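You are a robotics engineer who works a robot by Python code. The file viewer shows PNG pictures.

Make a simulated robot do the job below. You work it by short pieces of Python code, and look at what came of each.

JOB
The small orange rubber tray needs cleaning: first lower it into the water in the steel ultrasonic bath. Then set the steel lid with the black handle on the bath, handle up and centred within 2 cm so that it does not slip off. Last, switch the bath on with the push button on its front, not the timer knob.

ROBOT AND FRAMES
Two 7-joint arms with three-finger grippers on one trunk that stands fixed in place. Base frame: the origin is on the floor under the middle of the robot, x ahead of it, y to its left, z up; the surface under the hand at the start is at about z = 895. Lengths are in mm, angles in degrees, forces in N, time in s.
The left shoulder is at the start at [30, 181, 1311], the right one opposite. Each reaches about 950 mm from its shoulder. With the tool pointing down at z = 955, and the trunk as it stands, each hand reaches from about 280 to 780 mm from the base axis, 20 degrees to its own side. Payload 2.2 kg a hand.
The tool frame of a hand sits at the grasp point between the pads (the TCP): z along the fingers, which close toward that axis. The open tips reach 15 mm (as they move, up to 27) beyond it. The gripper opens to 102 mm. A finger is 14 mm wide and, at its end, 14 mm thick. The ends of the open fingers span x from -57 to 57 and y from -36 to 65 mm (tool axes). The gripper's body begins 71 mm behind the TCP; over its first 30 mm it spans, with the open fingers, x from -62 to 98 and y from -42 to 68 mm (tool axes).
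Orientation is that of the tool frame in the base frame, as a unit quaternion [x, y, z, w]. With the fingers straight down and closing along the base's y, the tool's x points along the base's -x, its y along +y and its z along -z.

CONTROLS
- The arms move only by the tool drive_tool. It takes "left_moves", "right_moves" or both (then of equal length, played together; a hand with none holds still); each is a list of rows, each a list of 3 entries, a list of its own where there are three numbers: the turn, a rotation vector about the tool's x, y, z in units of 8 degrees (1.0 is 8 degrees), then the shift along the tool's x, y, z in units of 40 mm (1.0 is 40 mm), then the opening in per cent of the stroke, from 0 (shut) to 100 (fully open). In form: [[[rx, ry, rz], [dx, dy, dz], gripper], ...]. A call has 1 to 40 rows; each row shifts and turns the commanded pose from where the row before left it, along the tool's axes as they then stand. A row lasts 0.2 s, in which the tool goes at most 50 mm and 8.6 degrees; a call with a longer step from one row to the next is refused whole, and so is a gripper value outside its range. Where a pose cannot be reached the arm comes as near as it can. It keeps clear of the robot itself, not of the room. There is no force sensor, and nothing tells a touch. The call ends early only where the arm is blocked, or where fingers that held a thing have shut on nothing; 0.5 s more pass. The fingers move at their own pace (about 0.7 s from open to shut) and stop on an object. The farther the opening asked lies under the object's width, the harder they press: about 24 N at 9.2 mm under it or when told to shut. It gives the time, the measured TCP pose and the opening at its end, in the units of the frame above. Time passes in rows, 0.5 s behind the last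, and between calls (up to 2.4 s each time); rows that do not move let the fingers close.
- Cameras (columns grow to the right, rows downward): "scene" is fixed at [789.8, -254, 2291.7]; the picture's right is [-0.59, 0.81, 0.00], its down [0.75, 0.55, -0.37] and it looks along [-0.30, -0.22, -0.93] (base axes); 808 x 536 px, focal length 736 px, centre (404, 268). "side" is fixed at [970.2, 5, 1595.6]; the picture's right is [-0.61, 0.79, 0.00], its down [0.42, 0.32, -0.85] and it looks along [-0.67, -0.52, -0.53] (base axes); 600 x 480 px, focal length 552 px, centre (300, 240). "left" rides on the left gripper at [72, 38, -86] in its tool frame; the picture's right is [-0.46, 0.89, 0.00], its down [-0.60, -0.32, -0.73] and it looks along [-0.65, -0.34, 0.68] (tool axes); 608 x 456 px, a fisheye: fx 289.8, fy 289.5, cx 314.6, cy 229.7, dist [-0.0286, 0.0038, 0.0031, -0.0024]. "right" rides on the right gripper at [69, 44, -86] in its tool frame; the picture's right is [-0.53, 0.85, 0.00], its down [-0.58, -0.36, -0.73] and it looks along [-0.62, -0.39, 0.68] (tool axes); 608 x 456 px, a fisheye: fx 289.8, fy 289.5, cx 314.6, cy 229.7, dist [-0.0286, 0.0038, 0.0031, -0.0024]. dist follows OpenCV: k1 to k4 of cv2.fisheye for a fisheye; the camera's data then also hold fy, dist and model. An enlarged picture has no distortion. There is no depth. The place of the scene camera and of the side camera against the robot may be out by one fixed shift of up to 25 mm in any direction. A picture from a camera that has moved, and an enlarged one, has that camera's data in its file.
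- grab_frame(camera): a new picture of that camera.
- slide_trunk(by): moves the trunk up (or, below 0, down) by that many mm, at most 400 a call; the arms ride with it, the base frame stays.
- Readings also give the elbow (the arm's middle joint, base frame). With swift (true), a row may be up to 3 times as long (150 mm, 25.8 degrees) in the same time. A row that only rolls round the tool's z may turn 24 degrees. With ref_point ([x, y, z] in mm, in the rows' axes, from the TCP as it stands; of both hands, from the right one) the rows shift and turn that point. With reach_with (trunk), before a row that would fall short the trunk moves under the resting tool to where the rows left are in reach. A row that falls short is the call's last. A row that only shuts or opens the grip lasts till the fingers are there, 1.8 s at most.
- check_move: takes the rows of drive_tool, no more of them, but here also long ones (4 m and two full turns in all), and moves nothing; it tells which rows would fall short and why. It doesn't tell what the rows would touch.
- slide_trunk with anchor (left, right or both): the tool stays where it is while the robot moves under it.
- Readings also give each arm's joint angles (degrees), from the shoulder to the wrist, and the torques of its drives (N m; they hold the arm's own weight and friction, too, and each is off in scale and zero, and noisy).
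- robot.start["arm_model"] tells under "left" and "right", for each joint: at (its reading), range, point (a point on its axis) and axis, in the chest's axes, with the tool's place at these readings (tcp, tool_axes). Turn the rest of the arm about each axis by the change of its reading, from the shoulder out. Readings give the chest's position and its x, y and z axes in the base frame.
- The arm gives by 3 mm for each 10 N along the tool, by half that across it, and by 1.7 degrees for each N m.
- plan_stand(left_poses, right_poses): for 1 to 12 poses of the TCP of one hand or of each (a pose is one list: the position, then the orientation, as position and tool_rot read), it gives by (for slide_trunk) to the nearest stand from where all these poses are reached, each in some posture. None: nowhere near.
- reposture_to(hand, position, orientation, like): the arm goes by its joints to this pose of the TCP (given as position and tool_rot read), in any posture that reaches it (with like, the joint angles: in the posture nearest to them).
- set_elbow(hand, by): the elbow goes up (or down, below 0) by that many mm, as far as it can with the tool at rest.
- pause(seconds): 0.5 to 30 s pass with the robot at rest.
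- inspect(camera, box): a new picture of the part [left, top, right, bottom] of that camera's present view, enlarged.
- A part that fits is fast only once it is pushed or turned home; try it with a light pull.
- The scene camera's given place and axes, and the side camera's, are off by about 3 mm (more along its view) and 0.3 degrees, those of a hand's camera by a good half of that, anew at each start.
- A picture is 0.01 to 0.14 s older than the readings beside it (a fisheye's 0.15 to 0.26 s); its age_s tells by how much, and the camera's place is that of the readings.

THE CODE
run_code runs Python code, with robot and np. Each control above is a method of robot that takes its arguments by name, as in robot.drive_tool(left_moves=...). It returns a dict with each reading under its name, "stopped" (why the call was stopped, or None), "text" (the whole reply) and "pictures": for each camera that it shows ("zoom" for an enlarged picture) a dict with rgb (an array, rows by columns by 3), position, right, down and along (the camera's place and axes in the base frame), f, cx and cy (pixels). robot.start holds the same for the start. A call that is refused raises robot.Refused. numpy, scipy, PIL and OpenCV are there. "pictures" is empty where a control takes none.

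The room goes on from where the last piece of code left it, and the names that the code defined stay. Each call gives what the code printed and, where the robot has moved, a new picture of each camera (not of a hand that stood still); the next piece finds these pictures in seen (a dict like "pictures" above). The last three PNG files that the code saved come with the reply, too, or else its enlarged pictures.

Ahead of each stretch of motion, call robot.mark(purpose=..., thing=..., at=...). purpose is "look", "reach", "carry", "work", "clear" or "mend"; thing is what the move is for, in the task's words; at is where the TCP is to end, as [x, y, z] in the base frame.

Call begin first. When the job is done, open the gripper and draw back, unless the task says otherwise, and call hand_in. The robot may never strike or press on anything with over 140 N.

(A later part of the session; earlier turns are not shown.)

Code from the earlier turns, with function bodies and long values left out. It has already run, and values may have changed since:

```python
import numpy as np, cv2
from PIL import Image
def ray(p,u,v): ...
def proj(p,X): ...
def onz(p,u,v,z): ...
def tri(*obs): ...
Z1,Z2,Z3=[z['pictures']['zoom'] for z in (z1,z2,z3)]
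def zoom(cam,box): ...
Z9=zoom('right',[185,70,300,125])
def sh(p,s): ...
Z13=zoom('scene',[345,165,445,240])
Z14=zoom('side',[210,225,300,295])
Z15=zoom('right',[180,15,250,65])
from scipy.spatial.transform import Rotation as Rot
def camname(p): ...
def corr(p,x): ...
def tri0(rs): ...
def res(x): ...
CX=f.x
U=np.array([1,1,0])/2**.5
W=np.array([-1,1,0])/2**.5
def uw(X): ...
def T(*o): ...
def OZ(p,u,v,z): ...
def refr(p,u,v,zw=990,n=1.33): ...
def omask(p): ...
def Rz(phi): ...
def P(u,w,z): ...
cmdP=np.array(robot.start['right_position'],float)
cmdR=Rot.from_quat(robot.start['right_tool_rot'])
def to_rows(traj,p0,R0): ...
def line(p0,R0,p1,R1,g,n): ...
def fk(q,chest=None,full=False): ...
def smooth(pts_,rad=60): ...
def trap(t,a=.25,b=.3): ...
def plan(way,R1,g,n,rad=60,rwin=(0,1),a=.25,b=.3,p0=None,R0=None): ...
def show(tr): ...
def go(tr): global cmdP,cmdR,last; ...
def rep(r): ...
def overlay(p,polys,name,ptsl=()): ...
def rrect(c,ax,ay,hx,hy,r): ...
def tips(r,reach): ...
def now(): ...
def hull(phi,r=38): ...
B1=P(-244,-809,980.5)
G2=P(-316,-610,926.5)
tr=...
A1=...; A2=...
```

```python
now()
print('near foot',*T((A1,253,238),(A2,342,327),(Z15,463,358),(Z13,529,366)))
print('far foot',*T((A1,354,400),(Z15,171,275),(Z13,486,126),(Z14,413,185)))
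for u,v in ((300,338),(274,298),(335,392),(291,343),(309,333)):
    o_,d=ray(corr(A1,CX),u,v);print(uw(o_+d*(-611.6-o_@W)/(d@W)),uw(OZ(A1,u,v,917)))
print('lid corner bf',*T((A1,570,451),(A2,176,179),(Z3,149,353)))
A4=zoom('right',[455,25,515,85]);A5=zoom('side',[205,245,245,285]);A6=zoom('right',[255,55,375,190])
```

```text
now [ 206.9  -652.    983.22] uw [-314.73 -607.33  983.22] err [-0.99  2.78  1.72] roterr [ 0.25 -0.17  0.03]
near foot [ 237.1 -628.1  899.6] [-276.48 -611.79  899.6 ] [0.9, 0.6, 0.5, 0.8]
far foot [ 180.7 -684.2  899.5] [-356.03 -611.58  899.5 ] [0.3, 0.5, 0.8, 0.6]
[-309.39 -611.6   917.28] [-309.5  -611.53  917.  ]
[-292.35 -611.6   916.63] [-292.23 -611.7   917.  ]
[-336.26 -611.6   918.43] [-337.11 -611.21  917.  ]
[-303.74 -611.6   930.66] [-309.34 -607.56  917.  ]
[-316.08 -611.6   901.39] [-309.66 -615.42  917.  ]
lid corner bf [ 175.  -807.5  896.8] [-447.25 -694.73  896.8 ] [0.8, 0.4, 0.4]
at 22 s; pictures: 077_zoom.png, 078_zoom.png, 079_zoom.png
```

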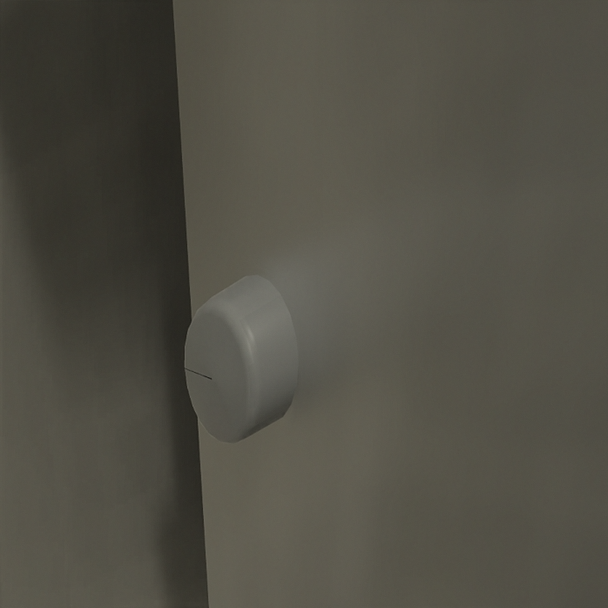

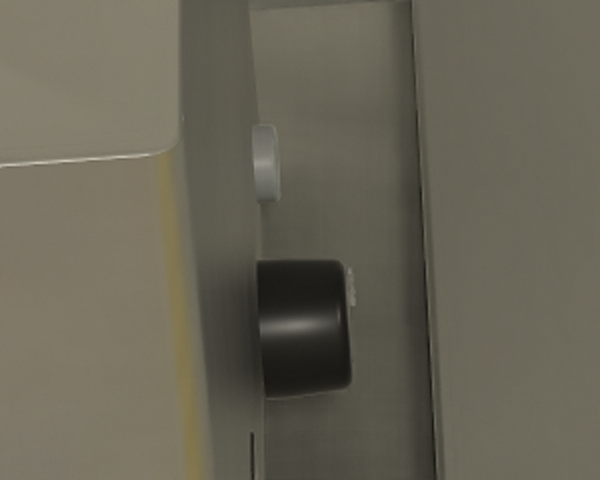

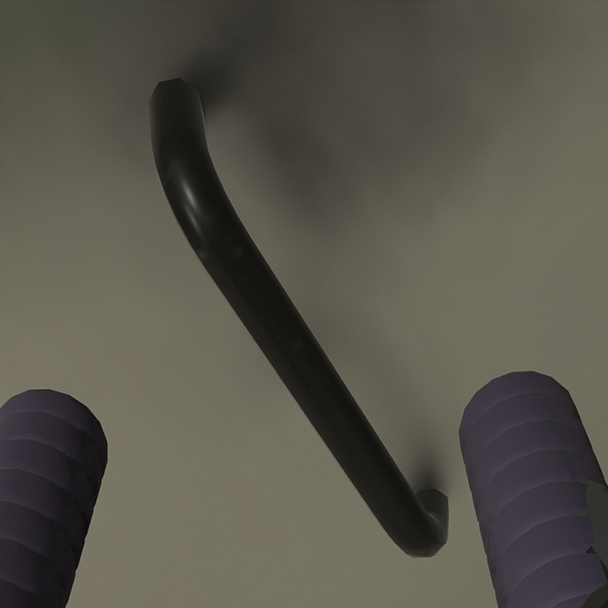

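```python
BTN=T((A4,212,379),(A5,279,163),(Z9,149,268),(Z13,137,276));print('button',*BTN)
for u,v in ((205,310),(228,441),(186,370),(246,380)):
    o_,d=ray(corr(A4,CX),u,v);print(uw(o_+d*(BTN[1][1]-o_@W)/(d@W)))
G2=P(-316.8,-611,927.5)
robot.mark(purpose='reach',thing='steel lid with the black handle',at=[float(a) for a in G2])
go(plan([G2],cmdR,50,7,a=.25,b=.5))
if last['stopped'] is None and 927.5<last['right_position'][2]<932:
    go([(cmdP,cmdR,0)])
    A1=zoom('right',[200,60,430,280]);A2=zoom('side',[215,210,330,310])
```

```text
button [ 288.4 -730.1  919.7] [-312.33 -720.19  919.7 ] [0.6, 0.2, 0.8, 0.4]
[-306.85 -720.19  917.87]
[-319.02 -720.19  921.16]
[-313.25 -720.19  913.18]
[-312.32 -720.19  925.14]
stopped None | pos [ 207.4 -653.7  929.6] uw [-315.58 -608.89  929.6 ] err [-0.63  2.35  2.1 ] roterr [ 0.15 -0.06  0.03] open 48.4
 q [70.6, 22.2, 36.8, 75.8, -14.1, 26.8, 75.8] tau [-1.81, -23.19, -14.28, -4.34, -0.02, -0.07, -0.13] elbow [112.0, -483.5, 1449.2] chest [4.2, -3.6, 1309.4] t 23.6
stopped None | pos [ 207.  -653.5  929.4] uw [-315.72 -608.47  929.4 ] err [-1.03  2.55  1.9 ] roterr [-0.23 -0.34  0.03] open 11.2
 q [70.7, 22.0, 36.9, 76.0, -14.1, 26.3, 75.8] tau [-1.6, -23.5, -14.64, -4.4, -0.04, 0.0, -0.15] elbow [110.9, -484.0, 1453.5] chest [4.2, -3.6, 1309.4] t 24.8
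at 25 s; pictures: scene, right, side, 082_zoom.png, 083_zoom.png
```

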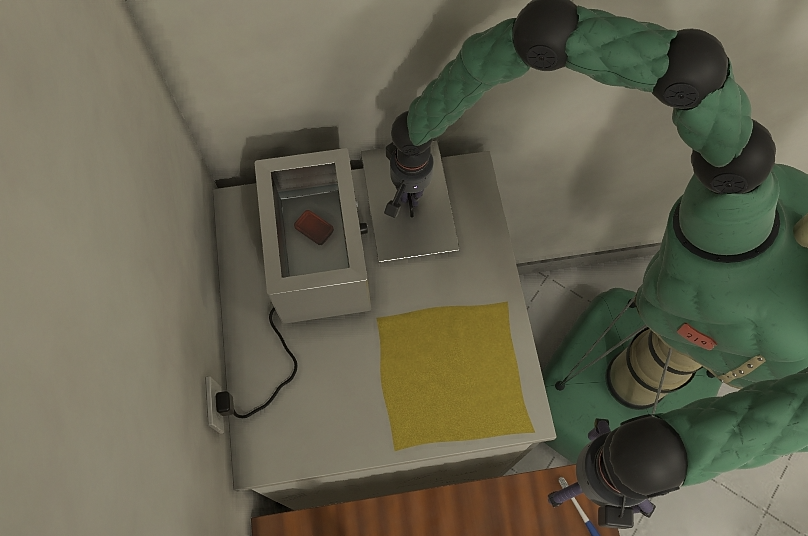

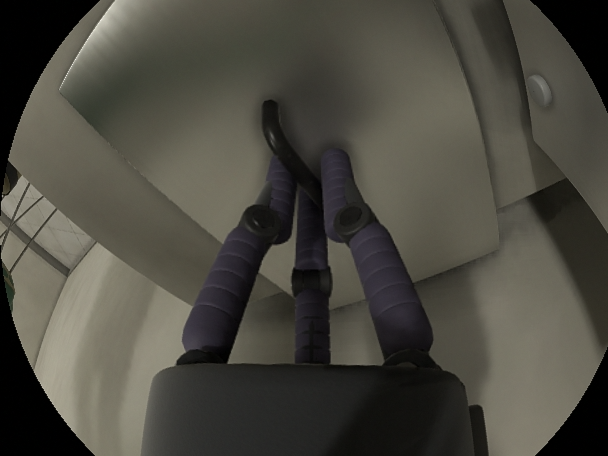

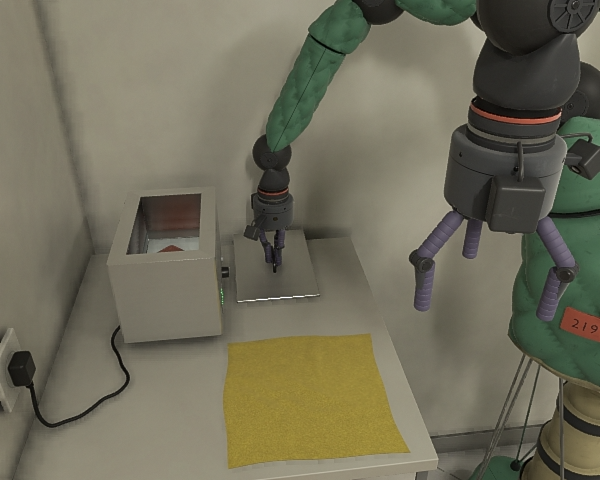

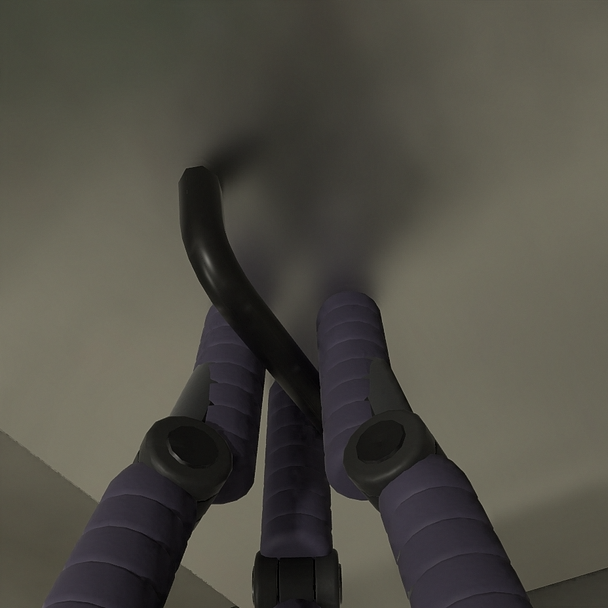

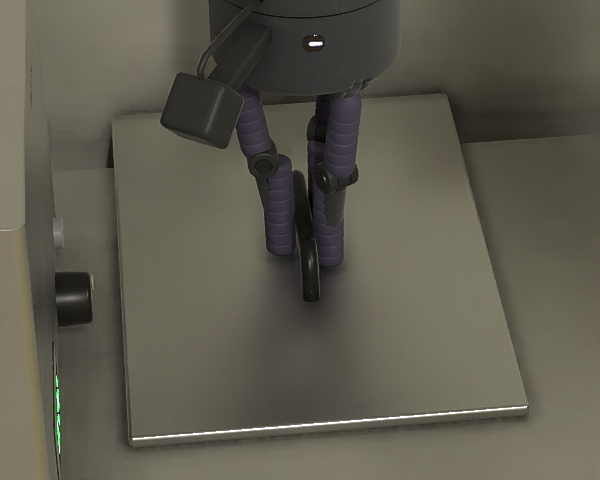

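```python
L1=P(-219.5,-812,1104.5)
robot.mark(purpose='carry',thing='steel lid with the black handle',at=[float(a) for a in L1])
top=P(-240,-600,1152)
go(plan([G2+(top-G2)*0.25],cmdR,0,6,a=.55,b=.35))
A1=zoom('right',[200,60,430,280]);A2=zoom('side',[205,185,340,305])
```

```text
stopped None | pos [ 217.5 -639.   985.7] uw [-298.05 -605.64  985.7 ] err [-2.16  1.53  2.08] roterr [-0.23 -0.34  0.03] open 11.2
 q [68.2, 13.4, 36.8, 81.9, -14.4, 29.5, 78.1] tau [-1.9, -23.69, -15.74, -4.76, 0.14, 0.06, -0.16] elbow [109.6, -459.6, 1497.1] chest [4.2, -3.6, 1309.4] t 26.5
at 26 s; pictures: scene, right, side, 086_zoom.png, 087_zoom.png
```

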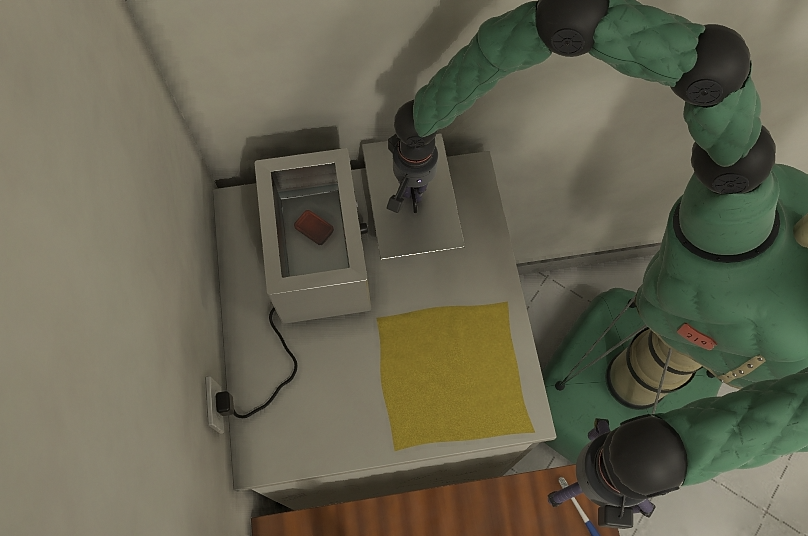

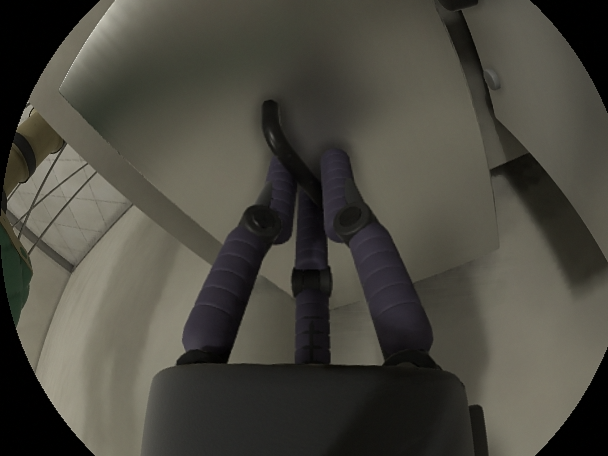

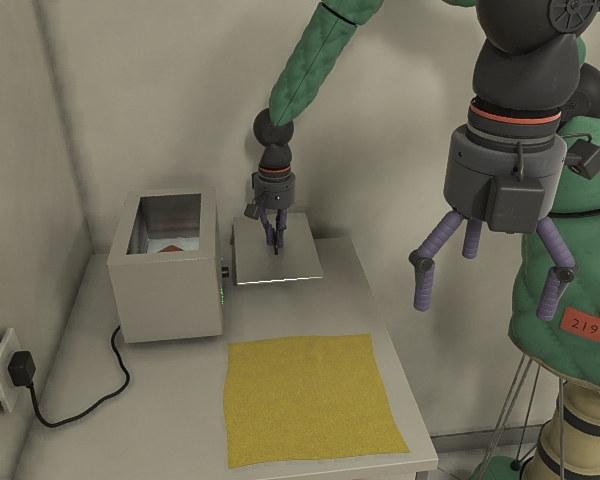

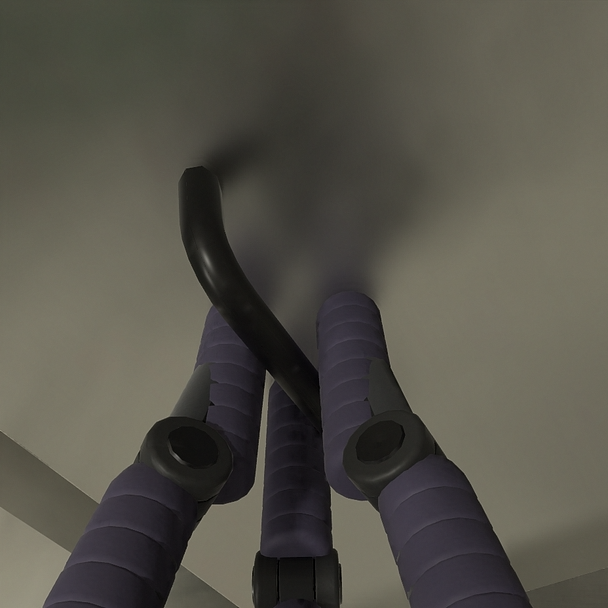

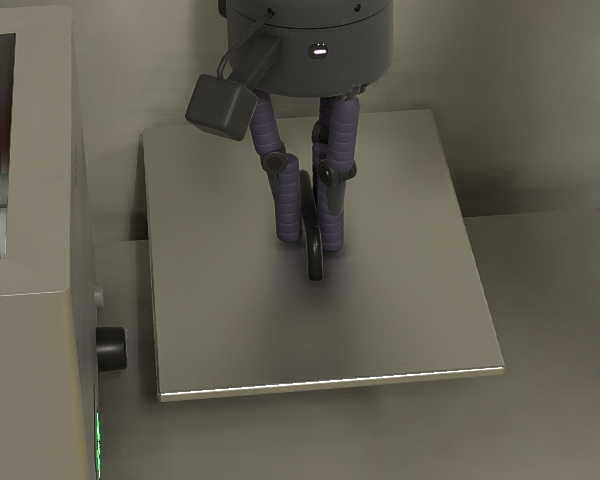

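```python
L1=P(-218.7,-811.5,1104.5)
tr=plan([top,P(-218.7,-811.5,1152),L1+[0,0,14]],cmdR,0,18,rad=[70,33],a=.3,b=.4)
for p,R,g in tr: print(uw(p),end=' ')
if show(tr):
    robot.mark(purpose='carry',thing='steel lid with the black handle',at=[float(a) for a in L1])
    go(tr)
    A1=zoom('scene',[240,135,380,300]);A2=zoom('side',[95,150,235,280]);now()
```

```text
[-296.61 -608.11  986.51] [-293.66 -607.69  995.14] [-288.73 -606.98 1009.54] [-281.84 -605.99 1029.7 ] [-272.97 -604.72 1055.61] [-262.49 -603.23 1086.25] [-251.5  -606.89 1116.86] [-241.17 -625.41 1141.25] [-234.66 -655.73 1151.23] [-231.1  -688.41 1152.  ] [-227.81 -721.05 1152.  ] [-224.83 -750.61 1152.  ] [-222.31 -775.62 1152.  ] [-220.29 -795.67 1148.9 ] [-219.13 -807.28 1138.39] [-218.77 -810.84 1127.61] [-218.7  -811.46 1120.79] [-218.7 -811.5 1118.5] max step 32.9 max turn 0.0
every row is in reach
stopped None | pos [ 418.4 -726.9 1119.7] uw [-218.14 -809.85 1119.7 ] err [-0.77  1.56  1.2 ] roterr [ 0.04 -0.11 -0.08] open 11.2
 q [52.1, 35.8, 14.8, 48.1, -13.3, 65.5, 86.6] tau [-4.41, -30.41, -18.46, -8.28, 0.08, -0.08, -0.22] elbow [202.6, -470.0, 1459.8] chest [4.3, -4.8, 1309.0] t 30.6
now [ 418.88 -726.3  1119.13] uw [-217.38 -809.77 1119.13] err [-0.29  2.16  0.63] roterr [ 0.02 -0.13  0.14]
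at 31 s; pictures: scene, right, side, 091_zoom.png, 092_zoom.png
```

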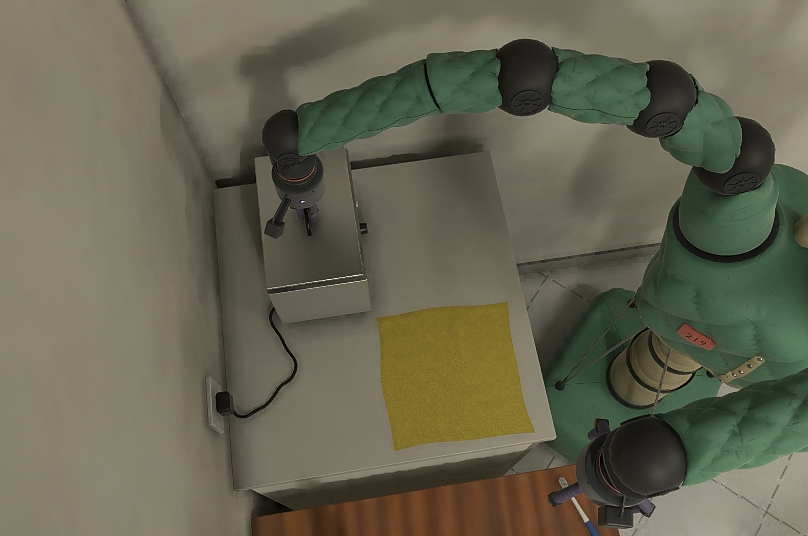

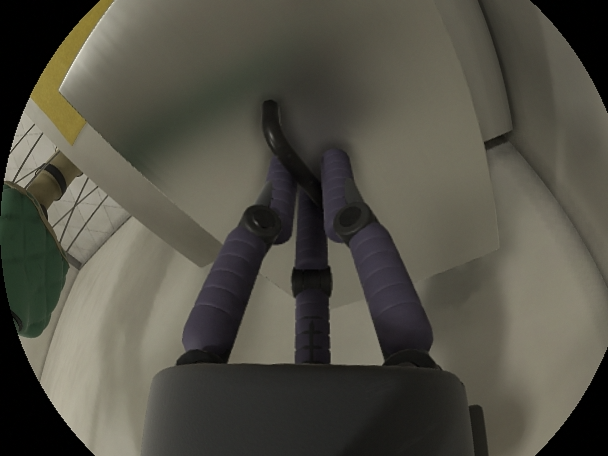

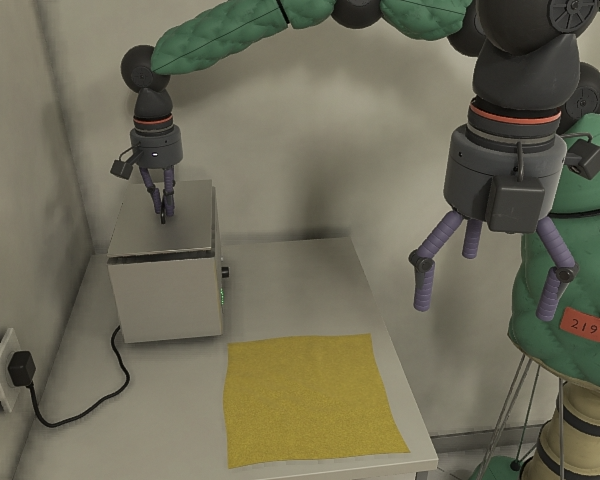

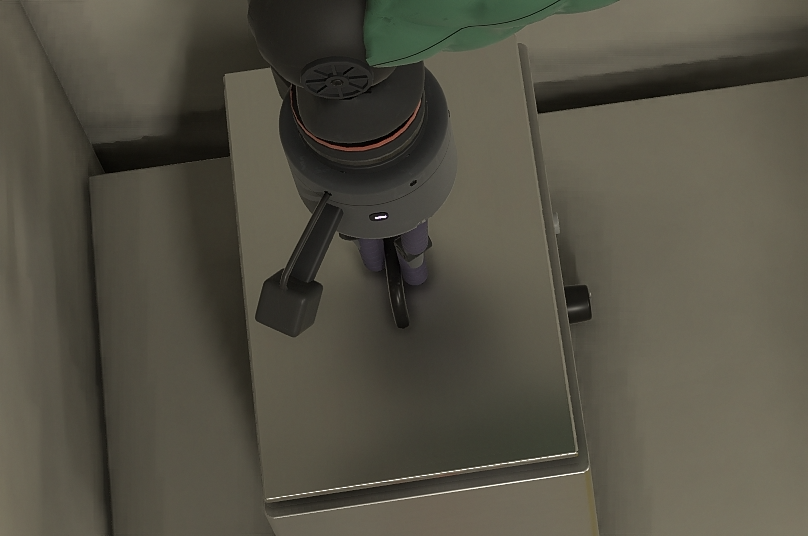

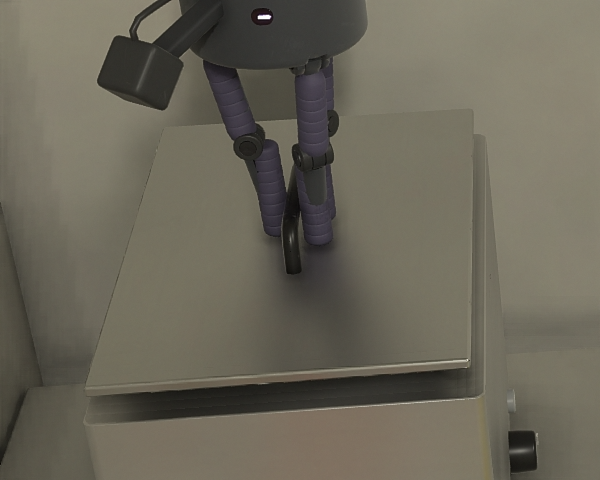

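```python
C=[T((A1,224,74),(A2,162,127)),T((A1,517,41),(A2,472,109)),T((A1,577,453),(A2,469,360)),T((A1,266,499),(A2,85,387))]
for c in C: print(*c)
print('lid centre',np.mean([c[1] for c in C],0),'bath centre',-218.7,-812.4)
print('bath corners',T((A1,588,468),(A2,482,396))[1],T((A1,270,517),(A2,85,424))[1])
```

```text
[ 388.2 -881.1 1089.8] [-348.53 -897.53 1089.8 ] [0.6, 0.6]
[ 274.6 -758.2 1093.3] [-341.96 -730.3  1093.3 ] [0.4, 0.4]
[ 454.1 -579.3 1090. ] [ -88.53 -730.72 1090.  ] [0.1, 0.1]
[ 571.4 -696.4 1089.8] [ -88.39 -896.47 1089.8 ] [0.1, 0.1]
lid centre [-216.85 -813.76 1090.72] bath centre -218.7 -812.4
bath corners [ -85.98 -726.2  1072.1 ] [ -84.22 -898.1  1073.4 ]
at 31 s; pictures: none, as the robot has not moved
```

```python
L1=P(-218.8,-810.5,1103.7)
robot.mark(purpose='carry',thing='steel lid with the black handle',at=[float(a) for a in L1])
go(plan([L1],cmdR,0,5,a=.2,b=.6))
if last['stopped'] is None and last['right_position'][2]<1108.5:
    robot.mark(purpose='clear',thing='steel lid with the black handle',at=[float(a) for a in L1+[0,0,45]])
    go([(cmdP,cmdR,36)])
A1=zoom('scene',[240,135,380,300]);A2=zoom('side',[95,150,235,280]);now()
```

```text
stopped None | pos [ 418.3 -726.7 1108.5] uw [-218.07 -809.64 1108.5 ] err [-0.1   1.13  4.8 ] roterr [-0.17 -0.19  0.03] open 11.2
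 q [52.4, 36.2, 15.4, 48.4, -13.4, 64.0, 86.7] tau [-3.59, -25.33, -15.61, -6.37, 0.13, 0.26, -0.19] elbow [201.1, -469.9, 1457.7] chest [4.0, -4.4, 1309.1] t 31.8
now [ 418.03 -726.04 1108.84] uw [-217.8  -808.98 1108.84] err [-0.37  1.78  5.14] roterr [-0.19 -0.17  0.09]
at 32 s; pictures: scene, right, side, 096_zoom.png, 097_zoom.png
```

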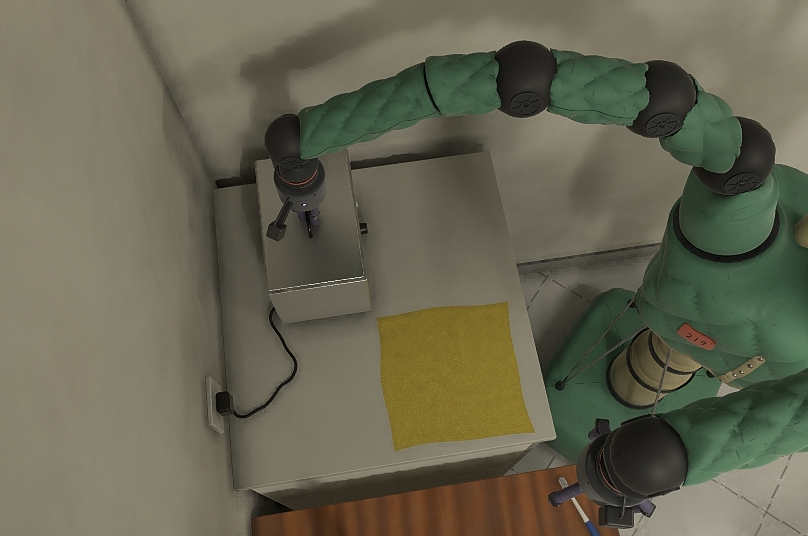

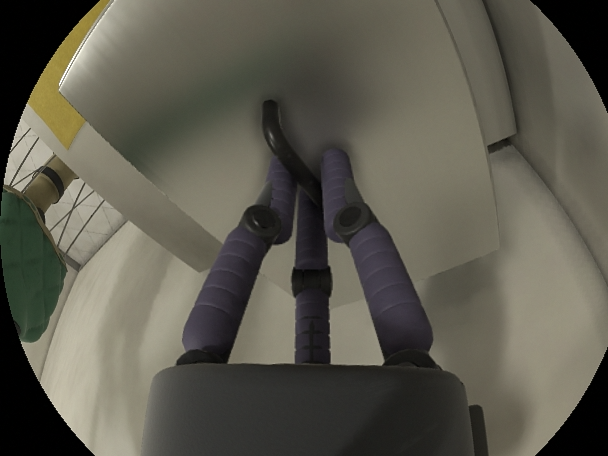

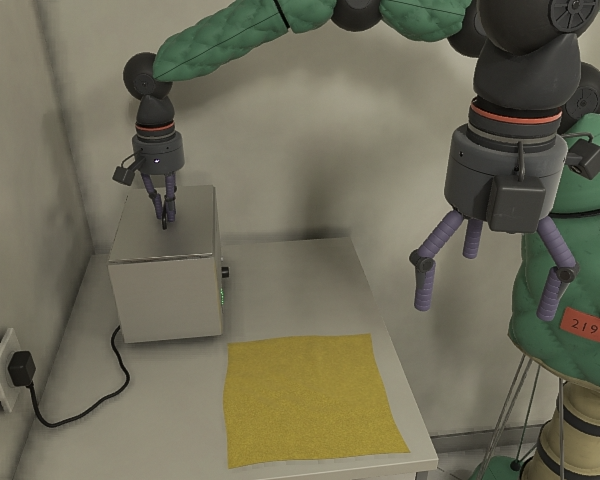

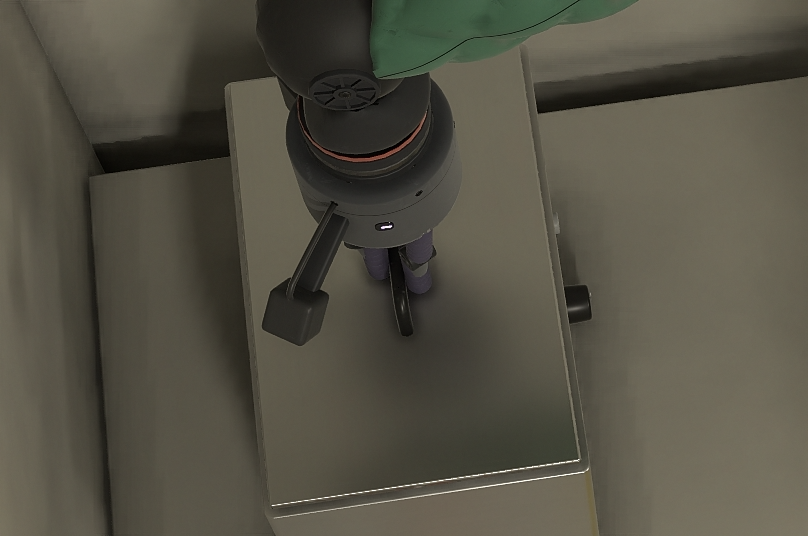

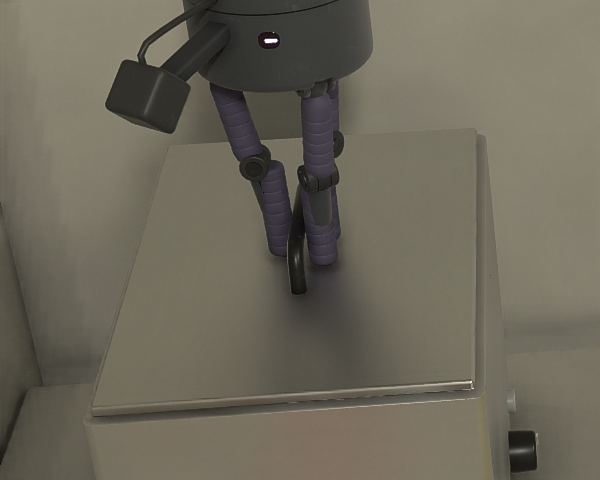

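```python
robot.mark(purpose='clear',thing='steel lid with the black handle',at=[float(a) for a in L1+[0,0,50]])
p=cmdP+[0,0,2.5]
go([(p,cmdR,36)]*3)
Rb=Rot.from_rotvec(-U*np.radians(40))*Rz(-135)
print('tool axes in uw',[uw(Rb.apply(a)) for a in np.eye(3)])
lead=np.array([0,14.3,24.0]);btn=BTN[0]
bias=P(0.5,2.5,2.2)
touch=btn-Rb.apply(lead)-bias
preB=touch+16*W
tr=plan([P(-218.8,-810.5,1175),P(-305,-645,1175),P(-312,-645,preB[2]+14),preB],Rb,lambda t:36 if t<.3 else 0,22,rad=[35,90,40],rwin=(.25,.78),a=.3,b=.4)
for p,R,g in tr: print(uw(p),g,end=' ')
if last['right_opening']>30 and show(tr):
    robot.mark(purpose='reach',thing='push button on the front of the bath',at=[float(a) for a in preB])
    go(tr)
    A1=zoom('right',[220,60,430,250]);A2=zoom('side',[205,225,285,300]);A3=zoom('scene',[240,135,420,300]);now()
```

```text
stopped None | pos [ 418.4 -726.6 1108.2] uw [-217.93 -809.64 1108.2 ] err [0.   1.23 2.  ] roterr [-0.11 -0.04  0.03] open 34.2
 q [52.4, 36.3, 15.4, 48.3, -13.4, 64.1, 86.7] tau [-3.97, -26.63, -16.65, -7.12, 0.11, 0.08, -0.18] elbow [203.7, -473.4, 1455.8] chest [4.0, -4.4, 1309.0] t 32.5
tool axes in uw [array([ 1.,  0., -0.]), array([ 0.  , -0.77,  0.64]), array([-0.  , -0.64, -0.77])]
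[-218.8 -810.5 1108.7] 36 [-218.8  -810.5  1116.21] 36 [-218.8  -810.5  1128.73] 36 [-218.95 -810.22 1146.23] 36 [-222.97 -802.5  1166.5 ] 36 [-234.73 -779.91 1174.99] 36 [-249.58 -751.41 1175.  ] 0 [-264.84 -722.11 1174.93] 0 [-280.02 -693.22 1170.49] 0 [-293.79 -667.66 1155.31] 0 [-303.08 -651.35 1128.52] 0 [-307.15 -645.38 1096.42] 0 [-308.33 -645.   1063.42] 0 [-309.28 -645.   1031.6 ] 0 [-310.12 -645.   1003.46] 0 [-310.85 -645.03  979.07] 0 [-311.5  -648.28  958.77] 0 [-312.03 -656.17  943.94] 0 [-312.41 -665.55  934.81] 0 [-312.66 -673.49  929.83] 0 [-312.79 -678.58  927.42] 0 [-312.83 -680.31  926.69] 0 max step 33.0 max turn 4.0
every row is in reach
stopped None | pos [ 259.5 -700.2  930.1] uw [-311.62 -678.61  930.1 ] err [-0.35  2.05  3.41] roterr [-0.13  0.02 -0.1 ] open 0.0
 q [75.0, 1.7, 84.2, 47.5, 117.1, 16.9, -55.6] tau [-0.86, -19.41, -14.87, -4.91, 0.17, 0.86, -0.13] elbow [81.1, -415.8, 1395.3] chest [3.2, -4.3, 1307.4] t 37.6
now [ 259.19 -699.88  929.03] uw [-311.61 -678.17  929.03] err [-0.65  2.37  2.34] roterr [-0.07 -0.06 -0.14]
at 38 s; pictures: scene, right, side, 103_zoom.png, 104_zoom.png, 105_zoom.png
```

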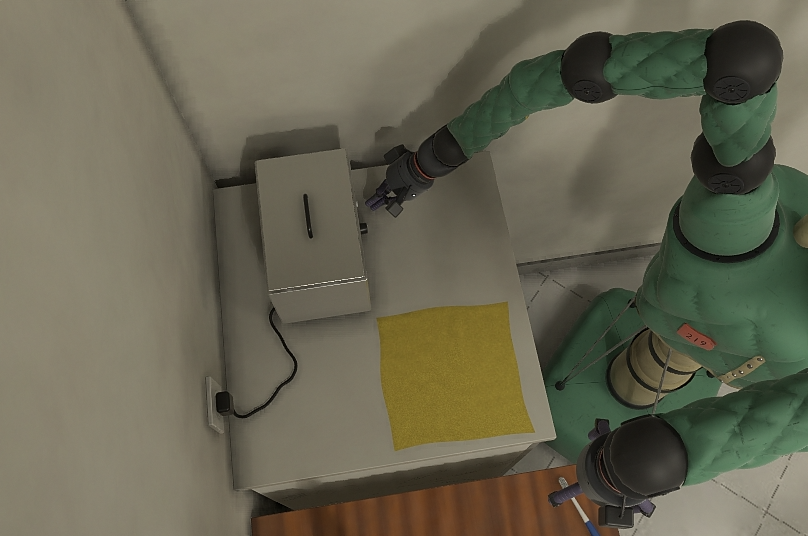

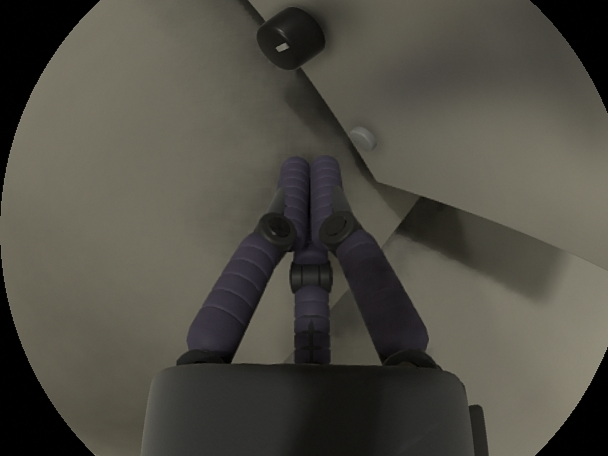

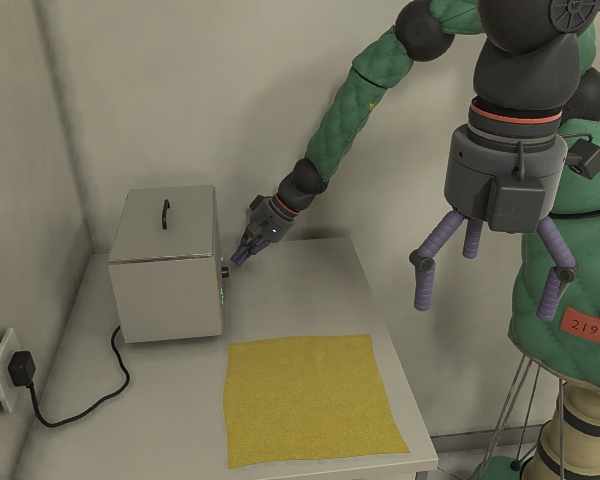

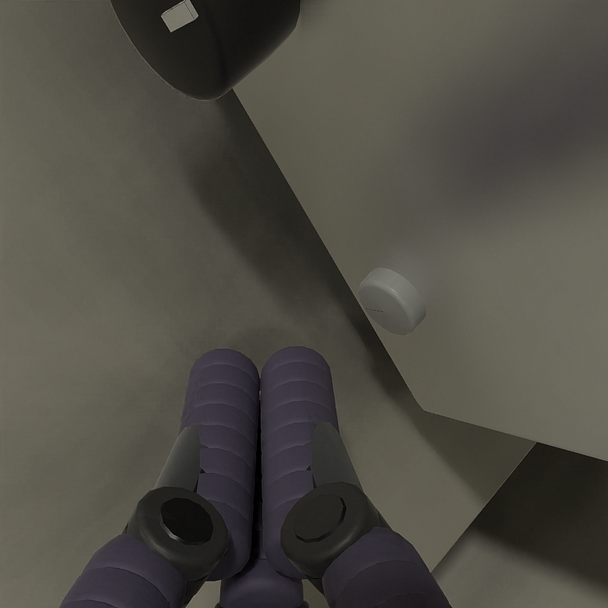

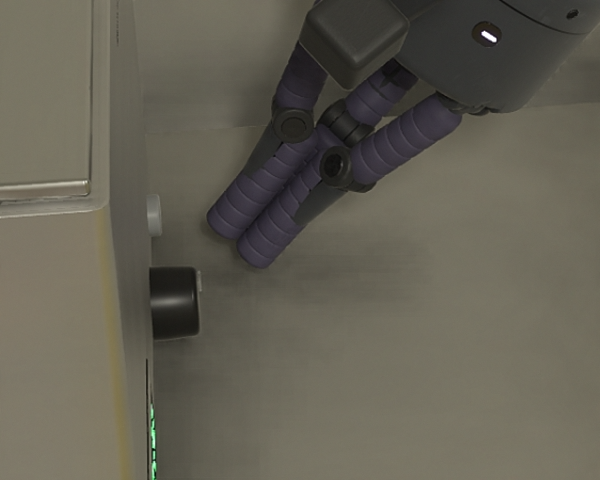

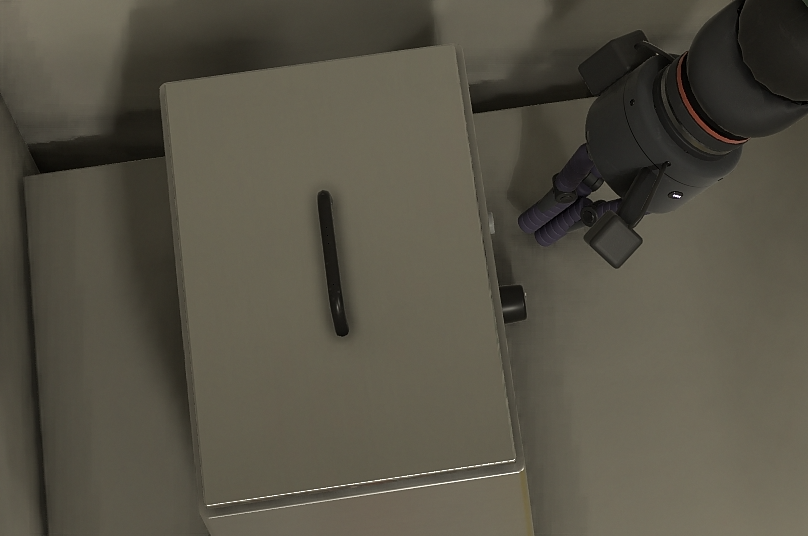

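```python
m,Rm=now()
print('button',*T((A1,384,311),(A4,212,379),(A5,279,163),(Z13,137,276)))
print('lead by model',uw(m+Rm.apply(lead)),'by pictures',*T((A2,207,218),(A3,518,221)))
ld=m+Rm.apply(lead)
overlay(A1,tips(dict(right_position=m,right_tool_rot=Rm.as_quat(),right_opening=1),24.5),'a1.png',[ld,btn,ld-16*W])
D0=zoom('side',[200,255,250,315]);Image.fromarray(D0['rgb']).save('a2.png')
F=robot.grab_frame(camera='left')['pictures']['left'];Image.fromarray(F['rgb'][100:170,10:110]).resize((600,420),Image.BICUBIC).save('a3.png')
```

```text
now [ 259.19 -699.88  929.03] uw [-311.61 -678.17  929.03] err [-0.65  2.37  2.34] roterr [-0.07 -0.06 -0.14]
button [ 288.2 -730.2  920.1] [-312.54 -720.12  920.1 ] [1.4, 0.6, 0.6, 0.6]
lead by model [-311.68 -704.56  919.88] by pictures [ 277.4 -719.3  916.9] [-312.47 -704.77  916.9 ] [0.3, 0.3]
at 38 s; pictures: a1.png, a2.png, a3.png
```

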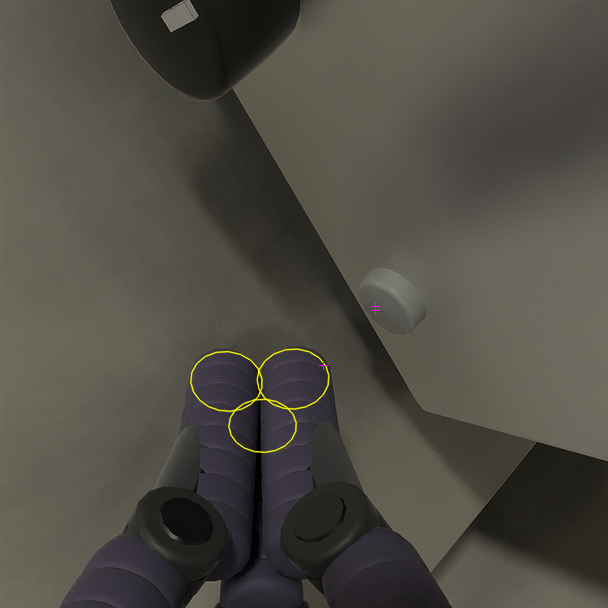

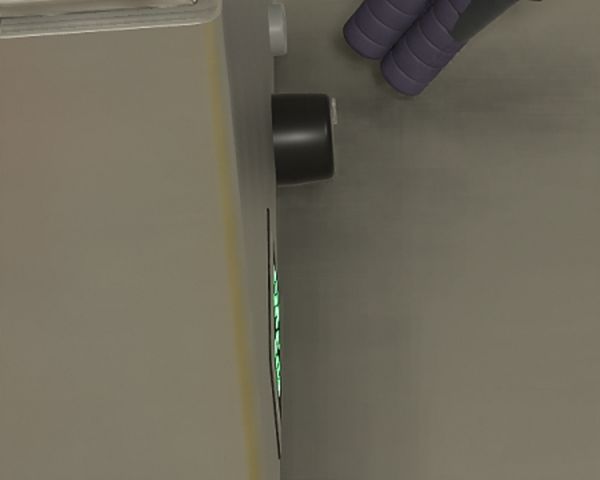

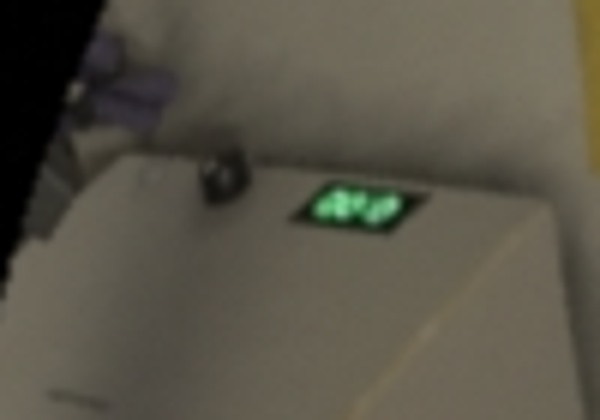

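```python
D1=zoom('left',[52,118,88,150])
tgt=cmdP+P(-0.7,-20,0.7)
tr=plan([tgt],cmdR,0,7,a=.2,b=.65)
if show(tr):
    robot.mark(purpose='work',thing='push button on the front of the bath',at=[float(a) for a in tgt])
    go(tr);now()
    A1=zoom('right',[270,100,390,210]);A2=zoom('side',[200,245,250,310]);D2=zoom('left',[52,118,88,150])
    Image.fromarray(A1['rgb']).save('a1.png');Image.fromarray(A2['rgb']).save('a2.png');Image.fromarray(np.hstack([D1['rgb'][::-1,::-1],D2['rgb'][::-1,::-1]])).save('a3.png')
```

```text
max step 4.8 max turn 0.0
every row is in reach
stopped None | pos [ 270.1 -713.8  928.1] uw [-313.74 -695.72  928.1 ] err [-3.39  3.09  0.71] roterr [ 0.25  0.14 -0.24] open 0.0
 q [73.9, 5.5, 80.1, 46.9, 115.4, 15.5, -53.2] tau [-3.03, -22.38, -17.86, -8.07, 0.39, 1.83, -0.16] elbow [87.8, -423.6, 1389.8] chest [1.8, -3.5, 1307.0] t 39.3
now [ 270.29 -712.97  929.27] uw [-313.03 -695.27  929.27] err [-3.21  3.92  1.88] roterr [ 0.17  0.3  -0.15]
at 39 s; pictures: scene, right, side, a1.png, a2.png, a3.png
```

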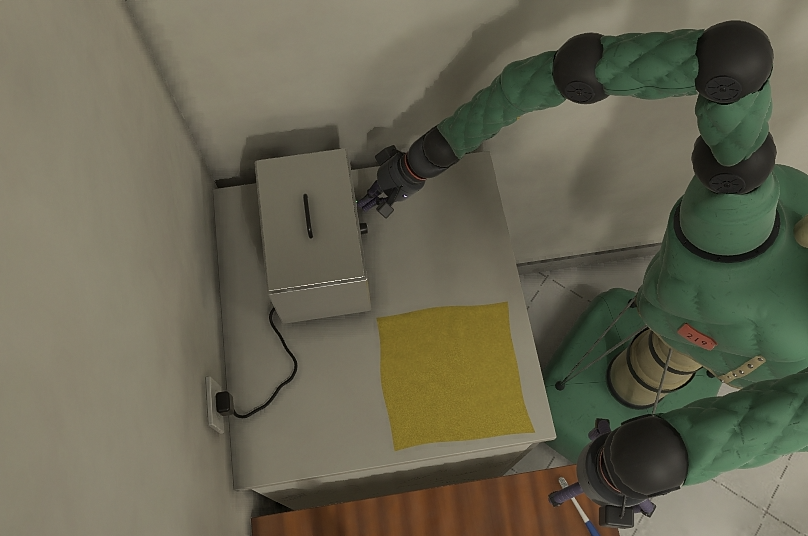

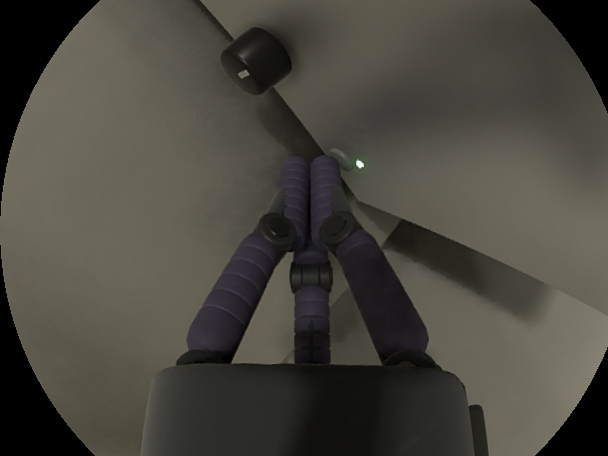

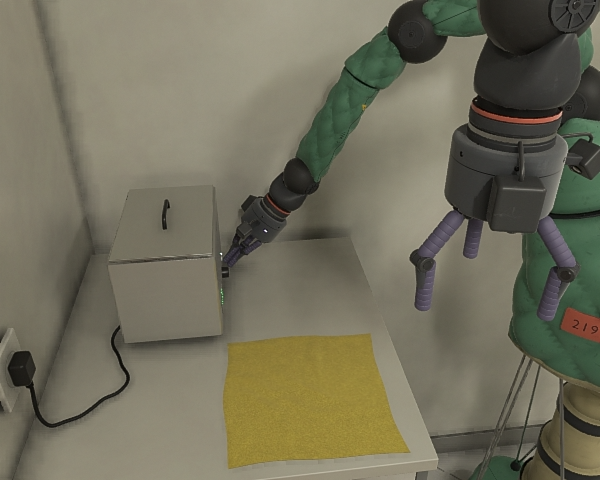

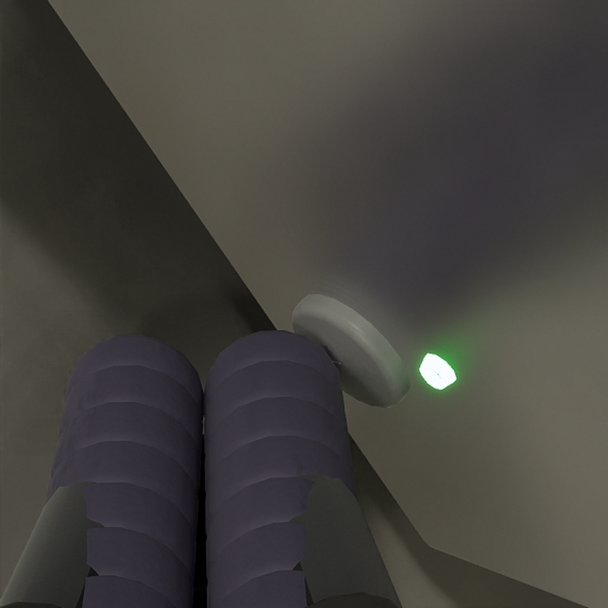

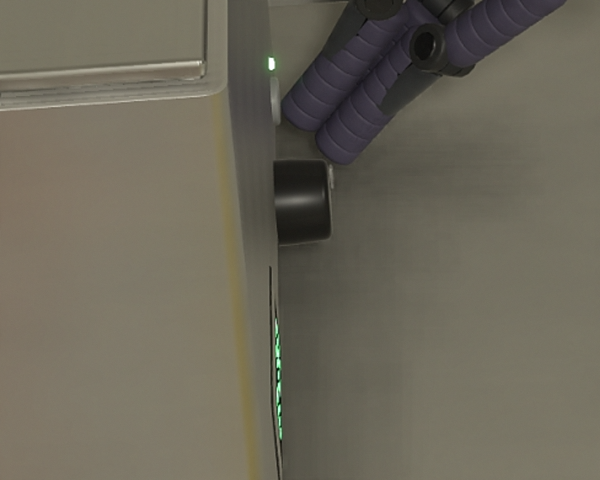

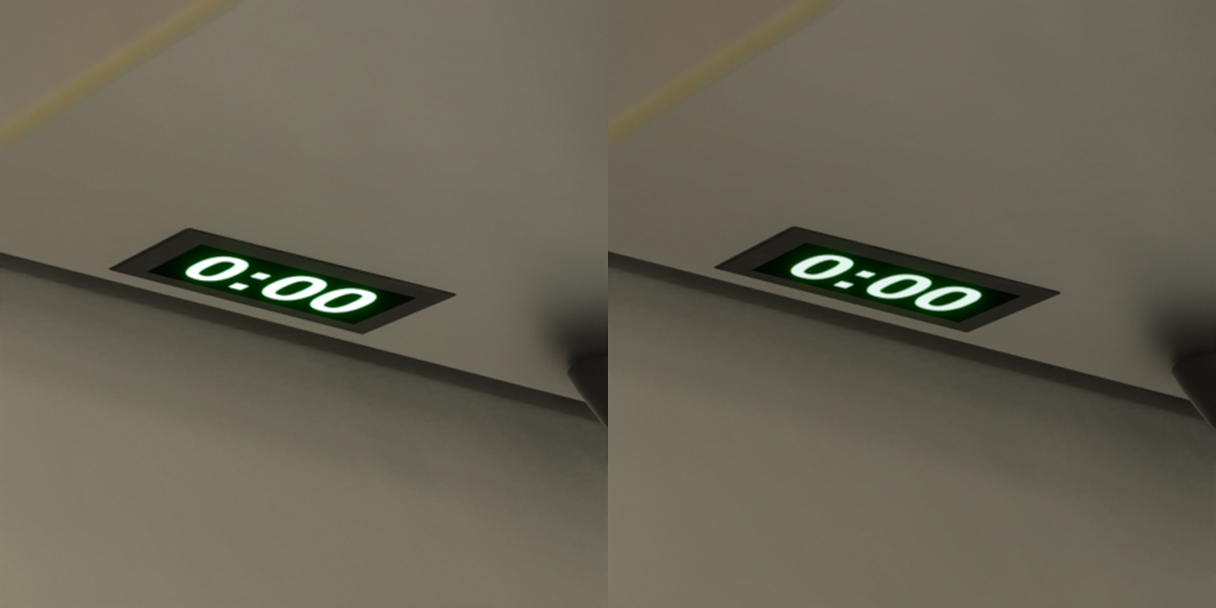

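```python
endP=P(-280,-585,1080)
tr=plan([cmdP+P(0,40,3),endP],cmdR,lambda t:0 if t<.65 else 100,12,rad=30,a=.5,b=.3)
for p,R,g in tr: print(uw(p),g,end=' ')
if show(tr):
    robot.mark(purpose='clear',thing='push button on the front of the bath',at=[float(a) for a in endP])
    go(tr)
    A1=zoom('scene',[240,135,380,300]);A2=zoom('side',[95,170,245,310])
    q=proj(robot.grab_frame(camera='right')['pictures']['right'],P(-270,-720,925));print(q)
    A3=zoom('right',[int(q[0]-70),int(max(q[1]-70,0)),int(q[0]+70),int(q[1]+60)])
```

```text
[-313.53 -697.93  927.57] 0 [-313.53 -690.81  928.11] 0 [-313.3  -679.08  929.98] 0 [-311.99 -663.99  936.74] 0 [-308.67 -649.64  952.07] 0 [-303.55 -637.9   974.91] 0 [-297.95 -625.31  999.93] 0 [-292.34 -612.71 1024.95] 100 [-287.01 -600.74 1048.72] 100 [-283.12 -592.   1066.1 ] 100 [-280.78 -586.75 1076.52] 100 [-280. -585. 1080.] 100 max step 28.6 max turn 0.0
every row is in reach
stopped None | pos [ 213.8 -610.5 1082.3] uw [-280.51 -582.87 1082.3 ] err [-1.87  1.15  2.3 ] roterr [-0.36  0.   -0.27] open 99.9
 q [76.4, -33.8, 75.6, 91.1, 114.3, 17.7, -53.6] tau [0.13, -12.21, -15.47, -4.98, 0.18, 0.93, -0.15] elbow [42.4, -319.7, 1548.6] chest [1.8, -1.6, 1308.0] t 42.4
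[310.27  62.04]
at 42 s; pictures: scene, right, side, 121_zoom.png, 122_zoom.png, 124_zoom.png
```

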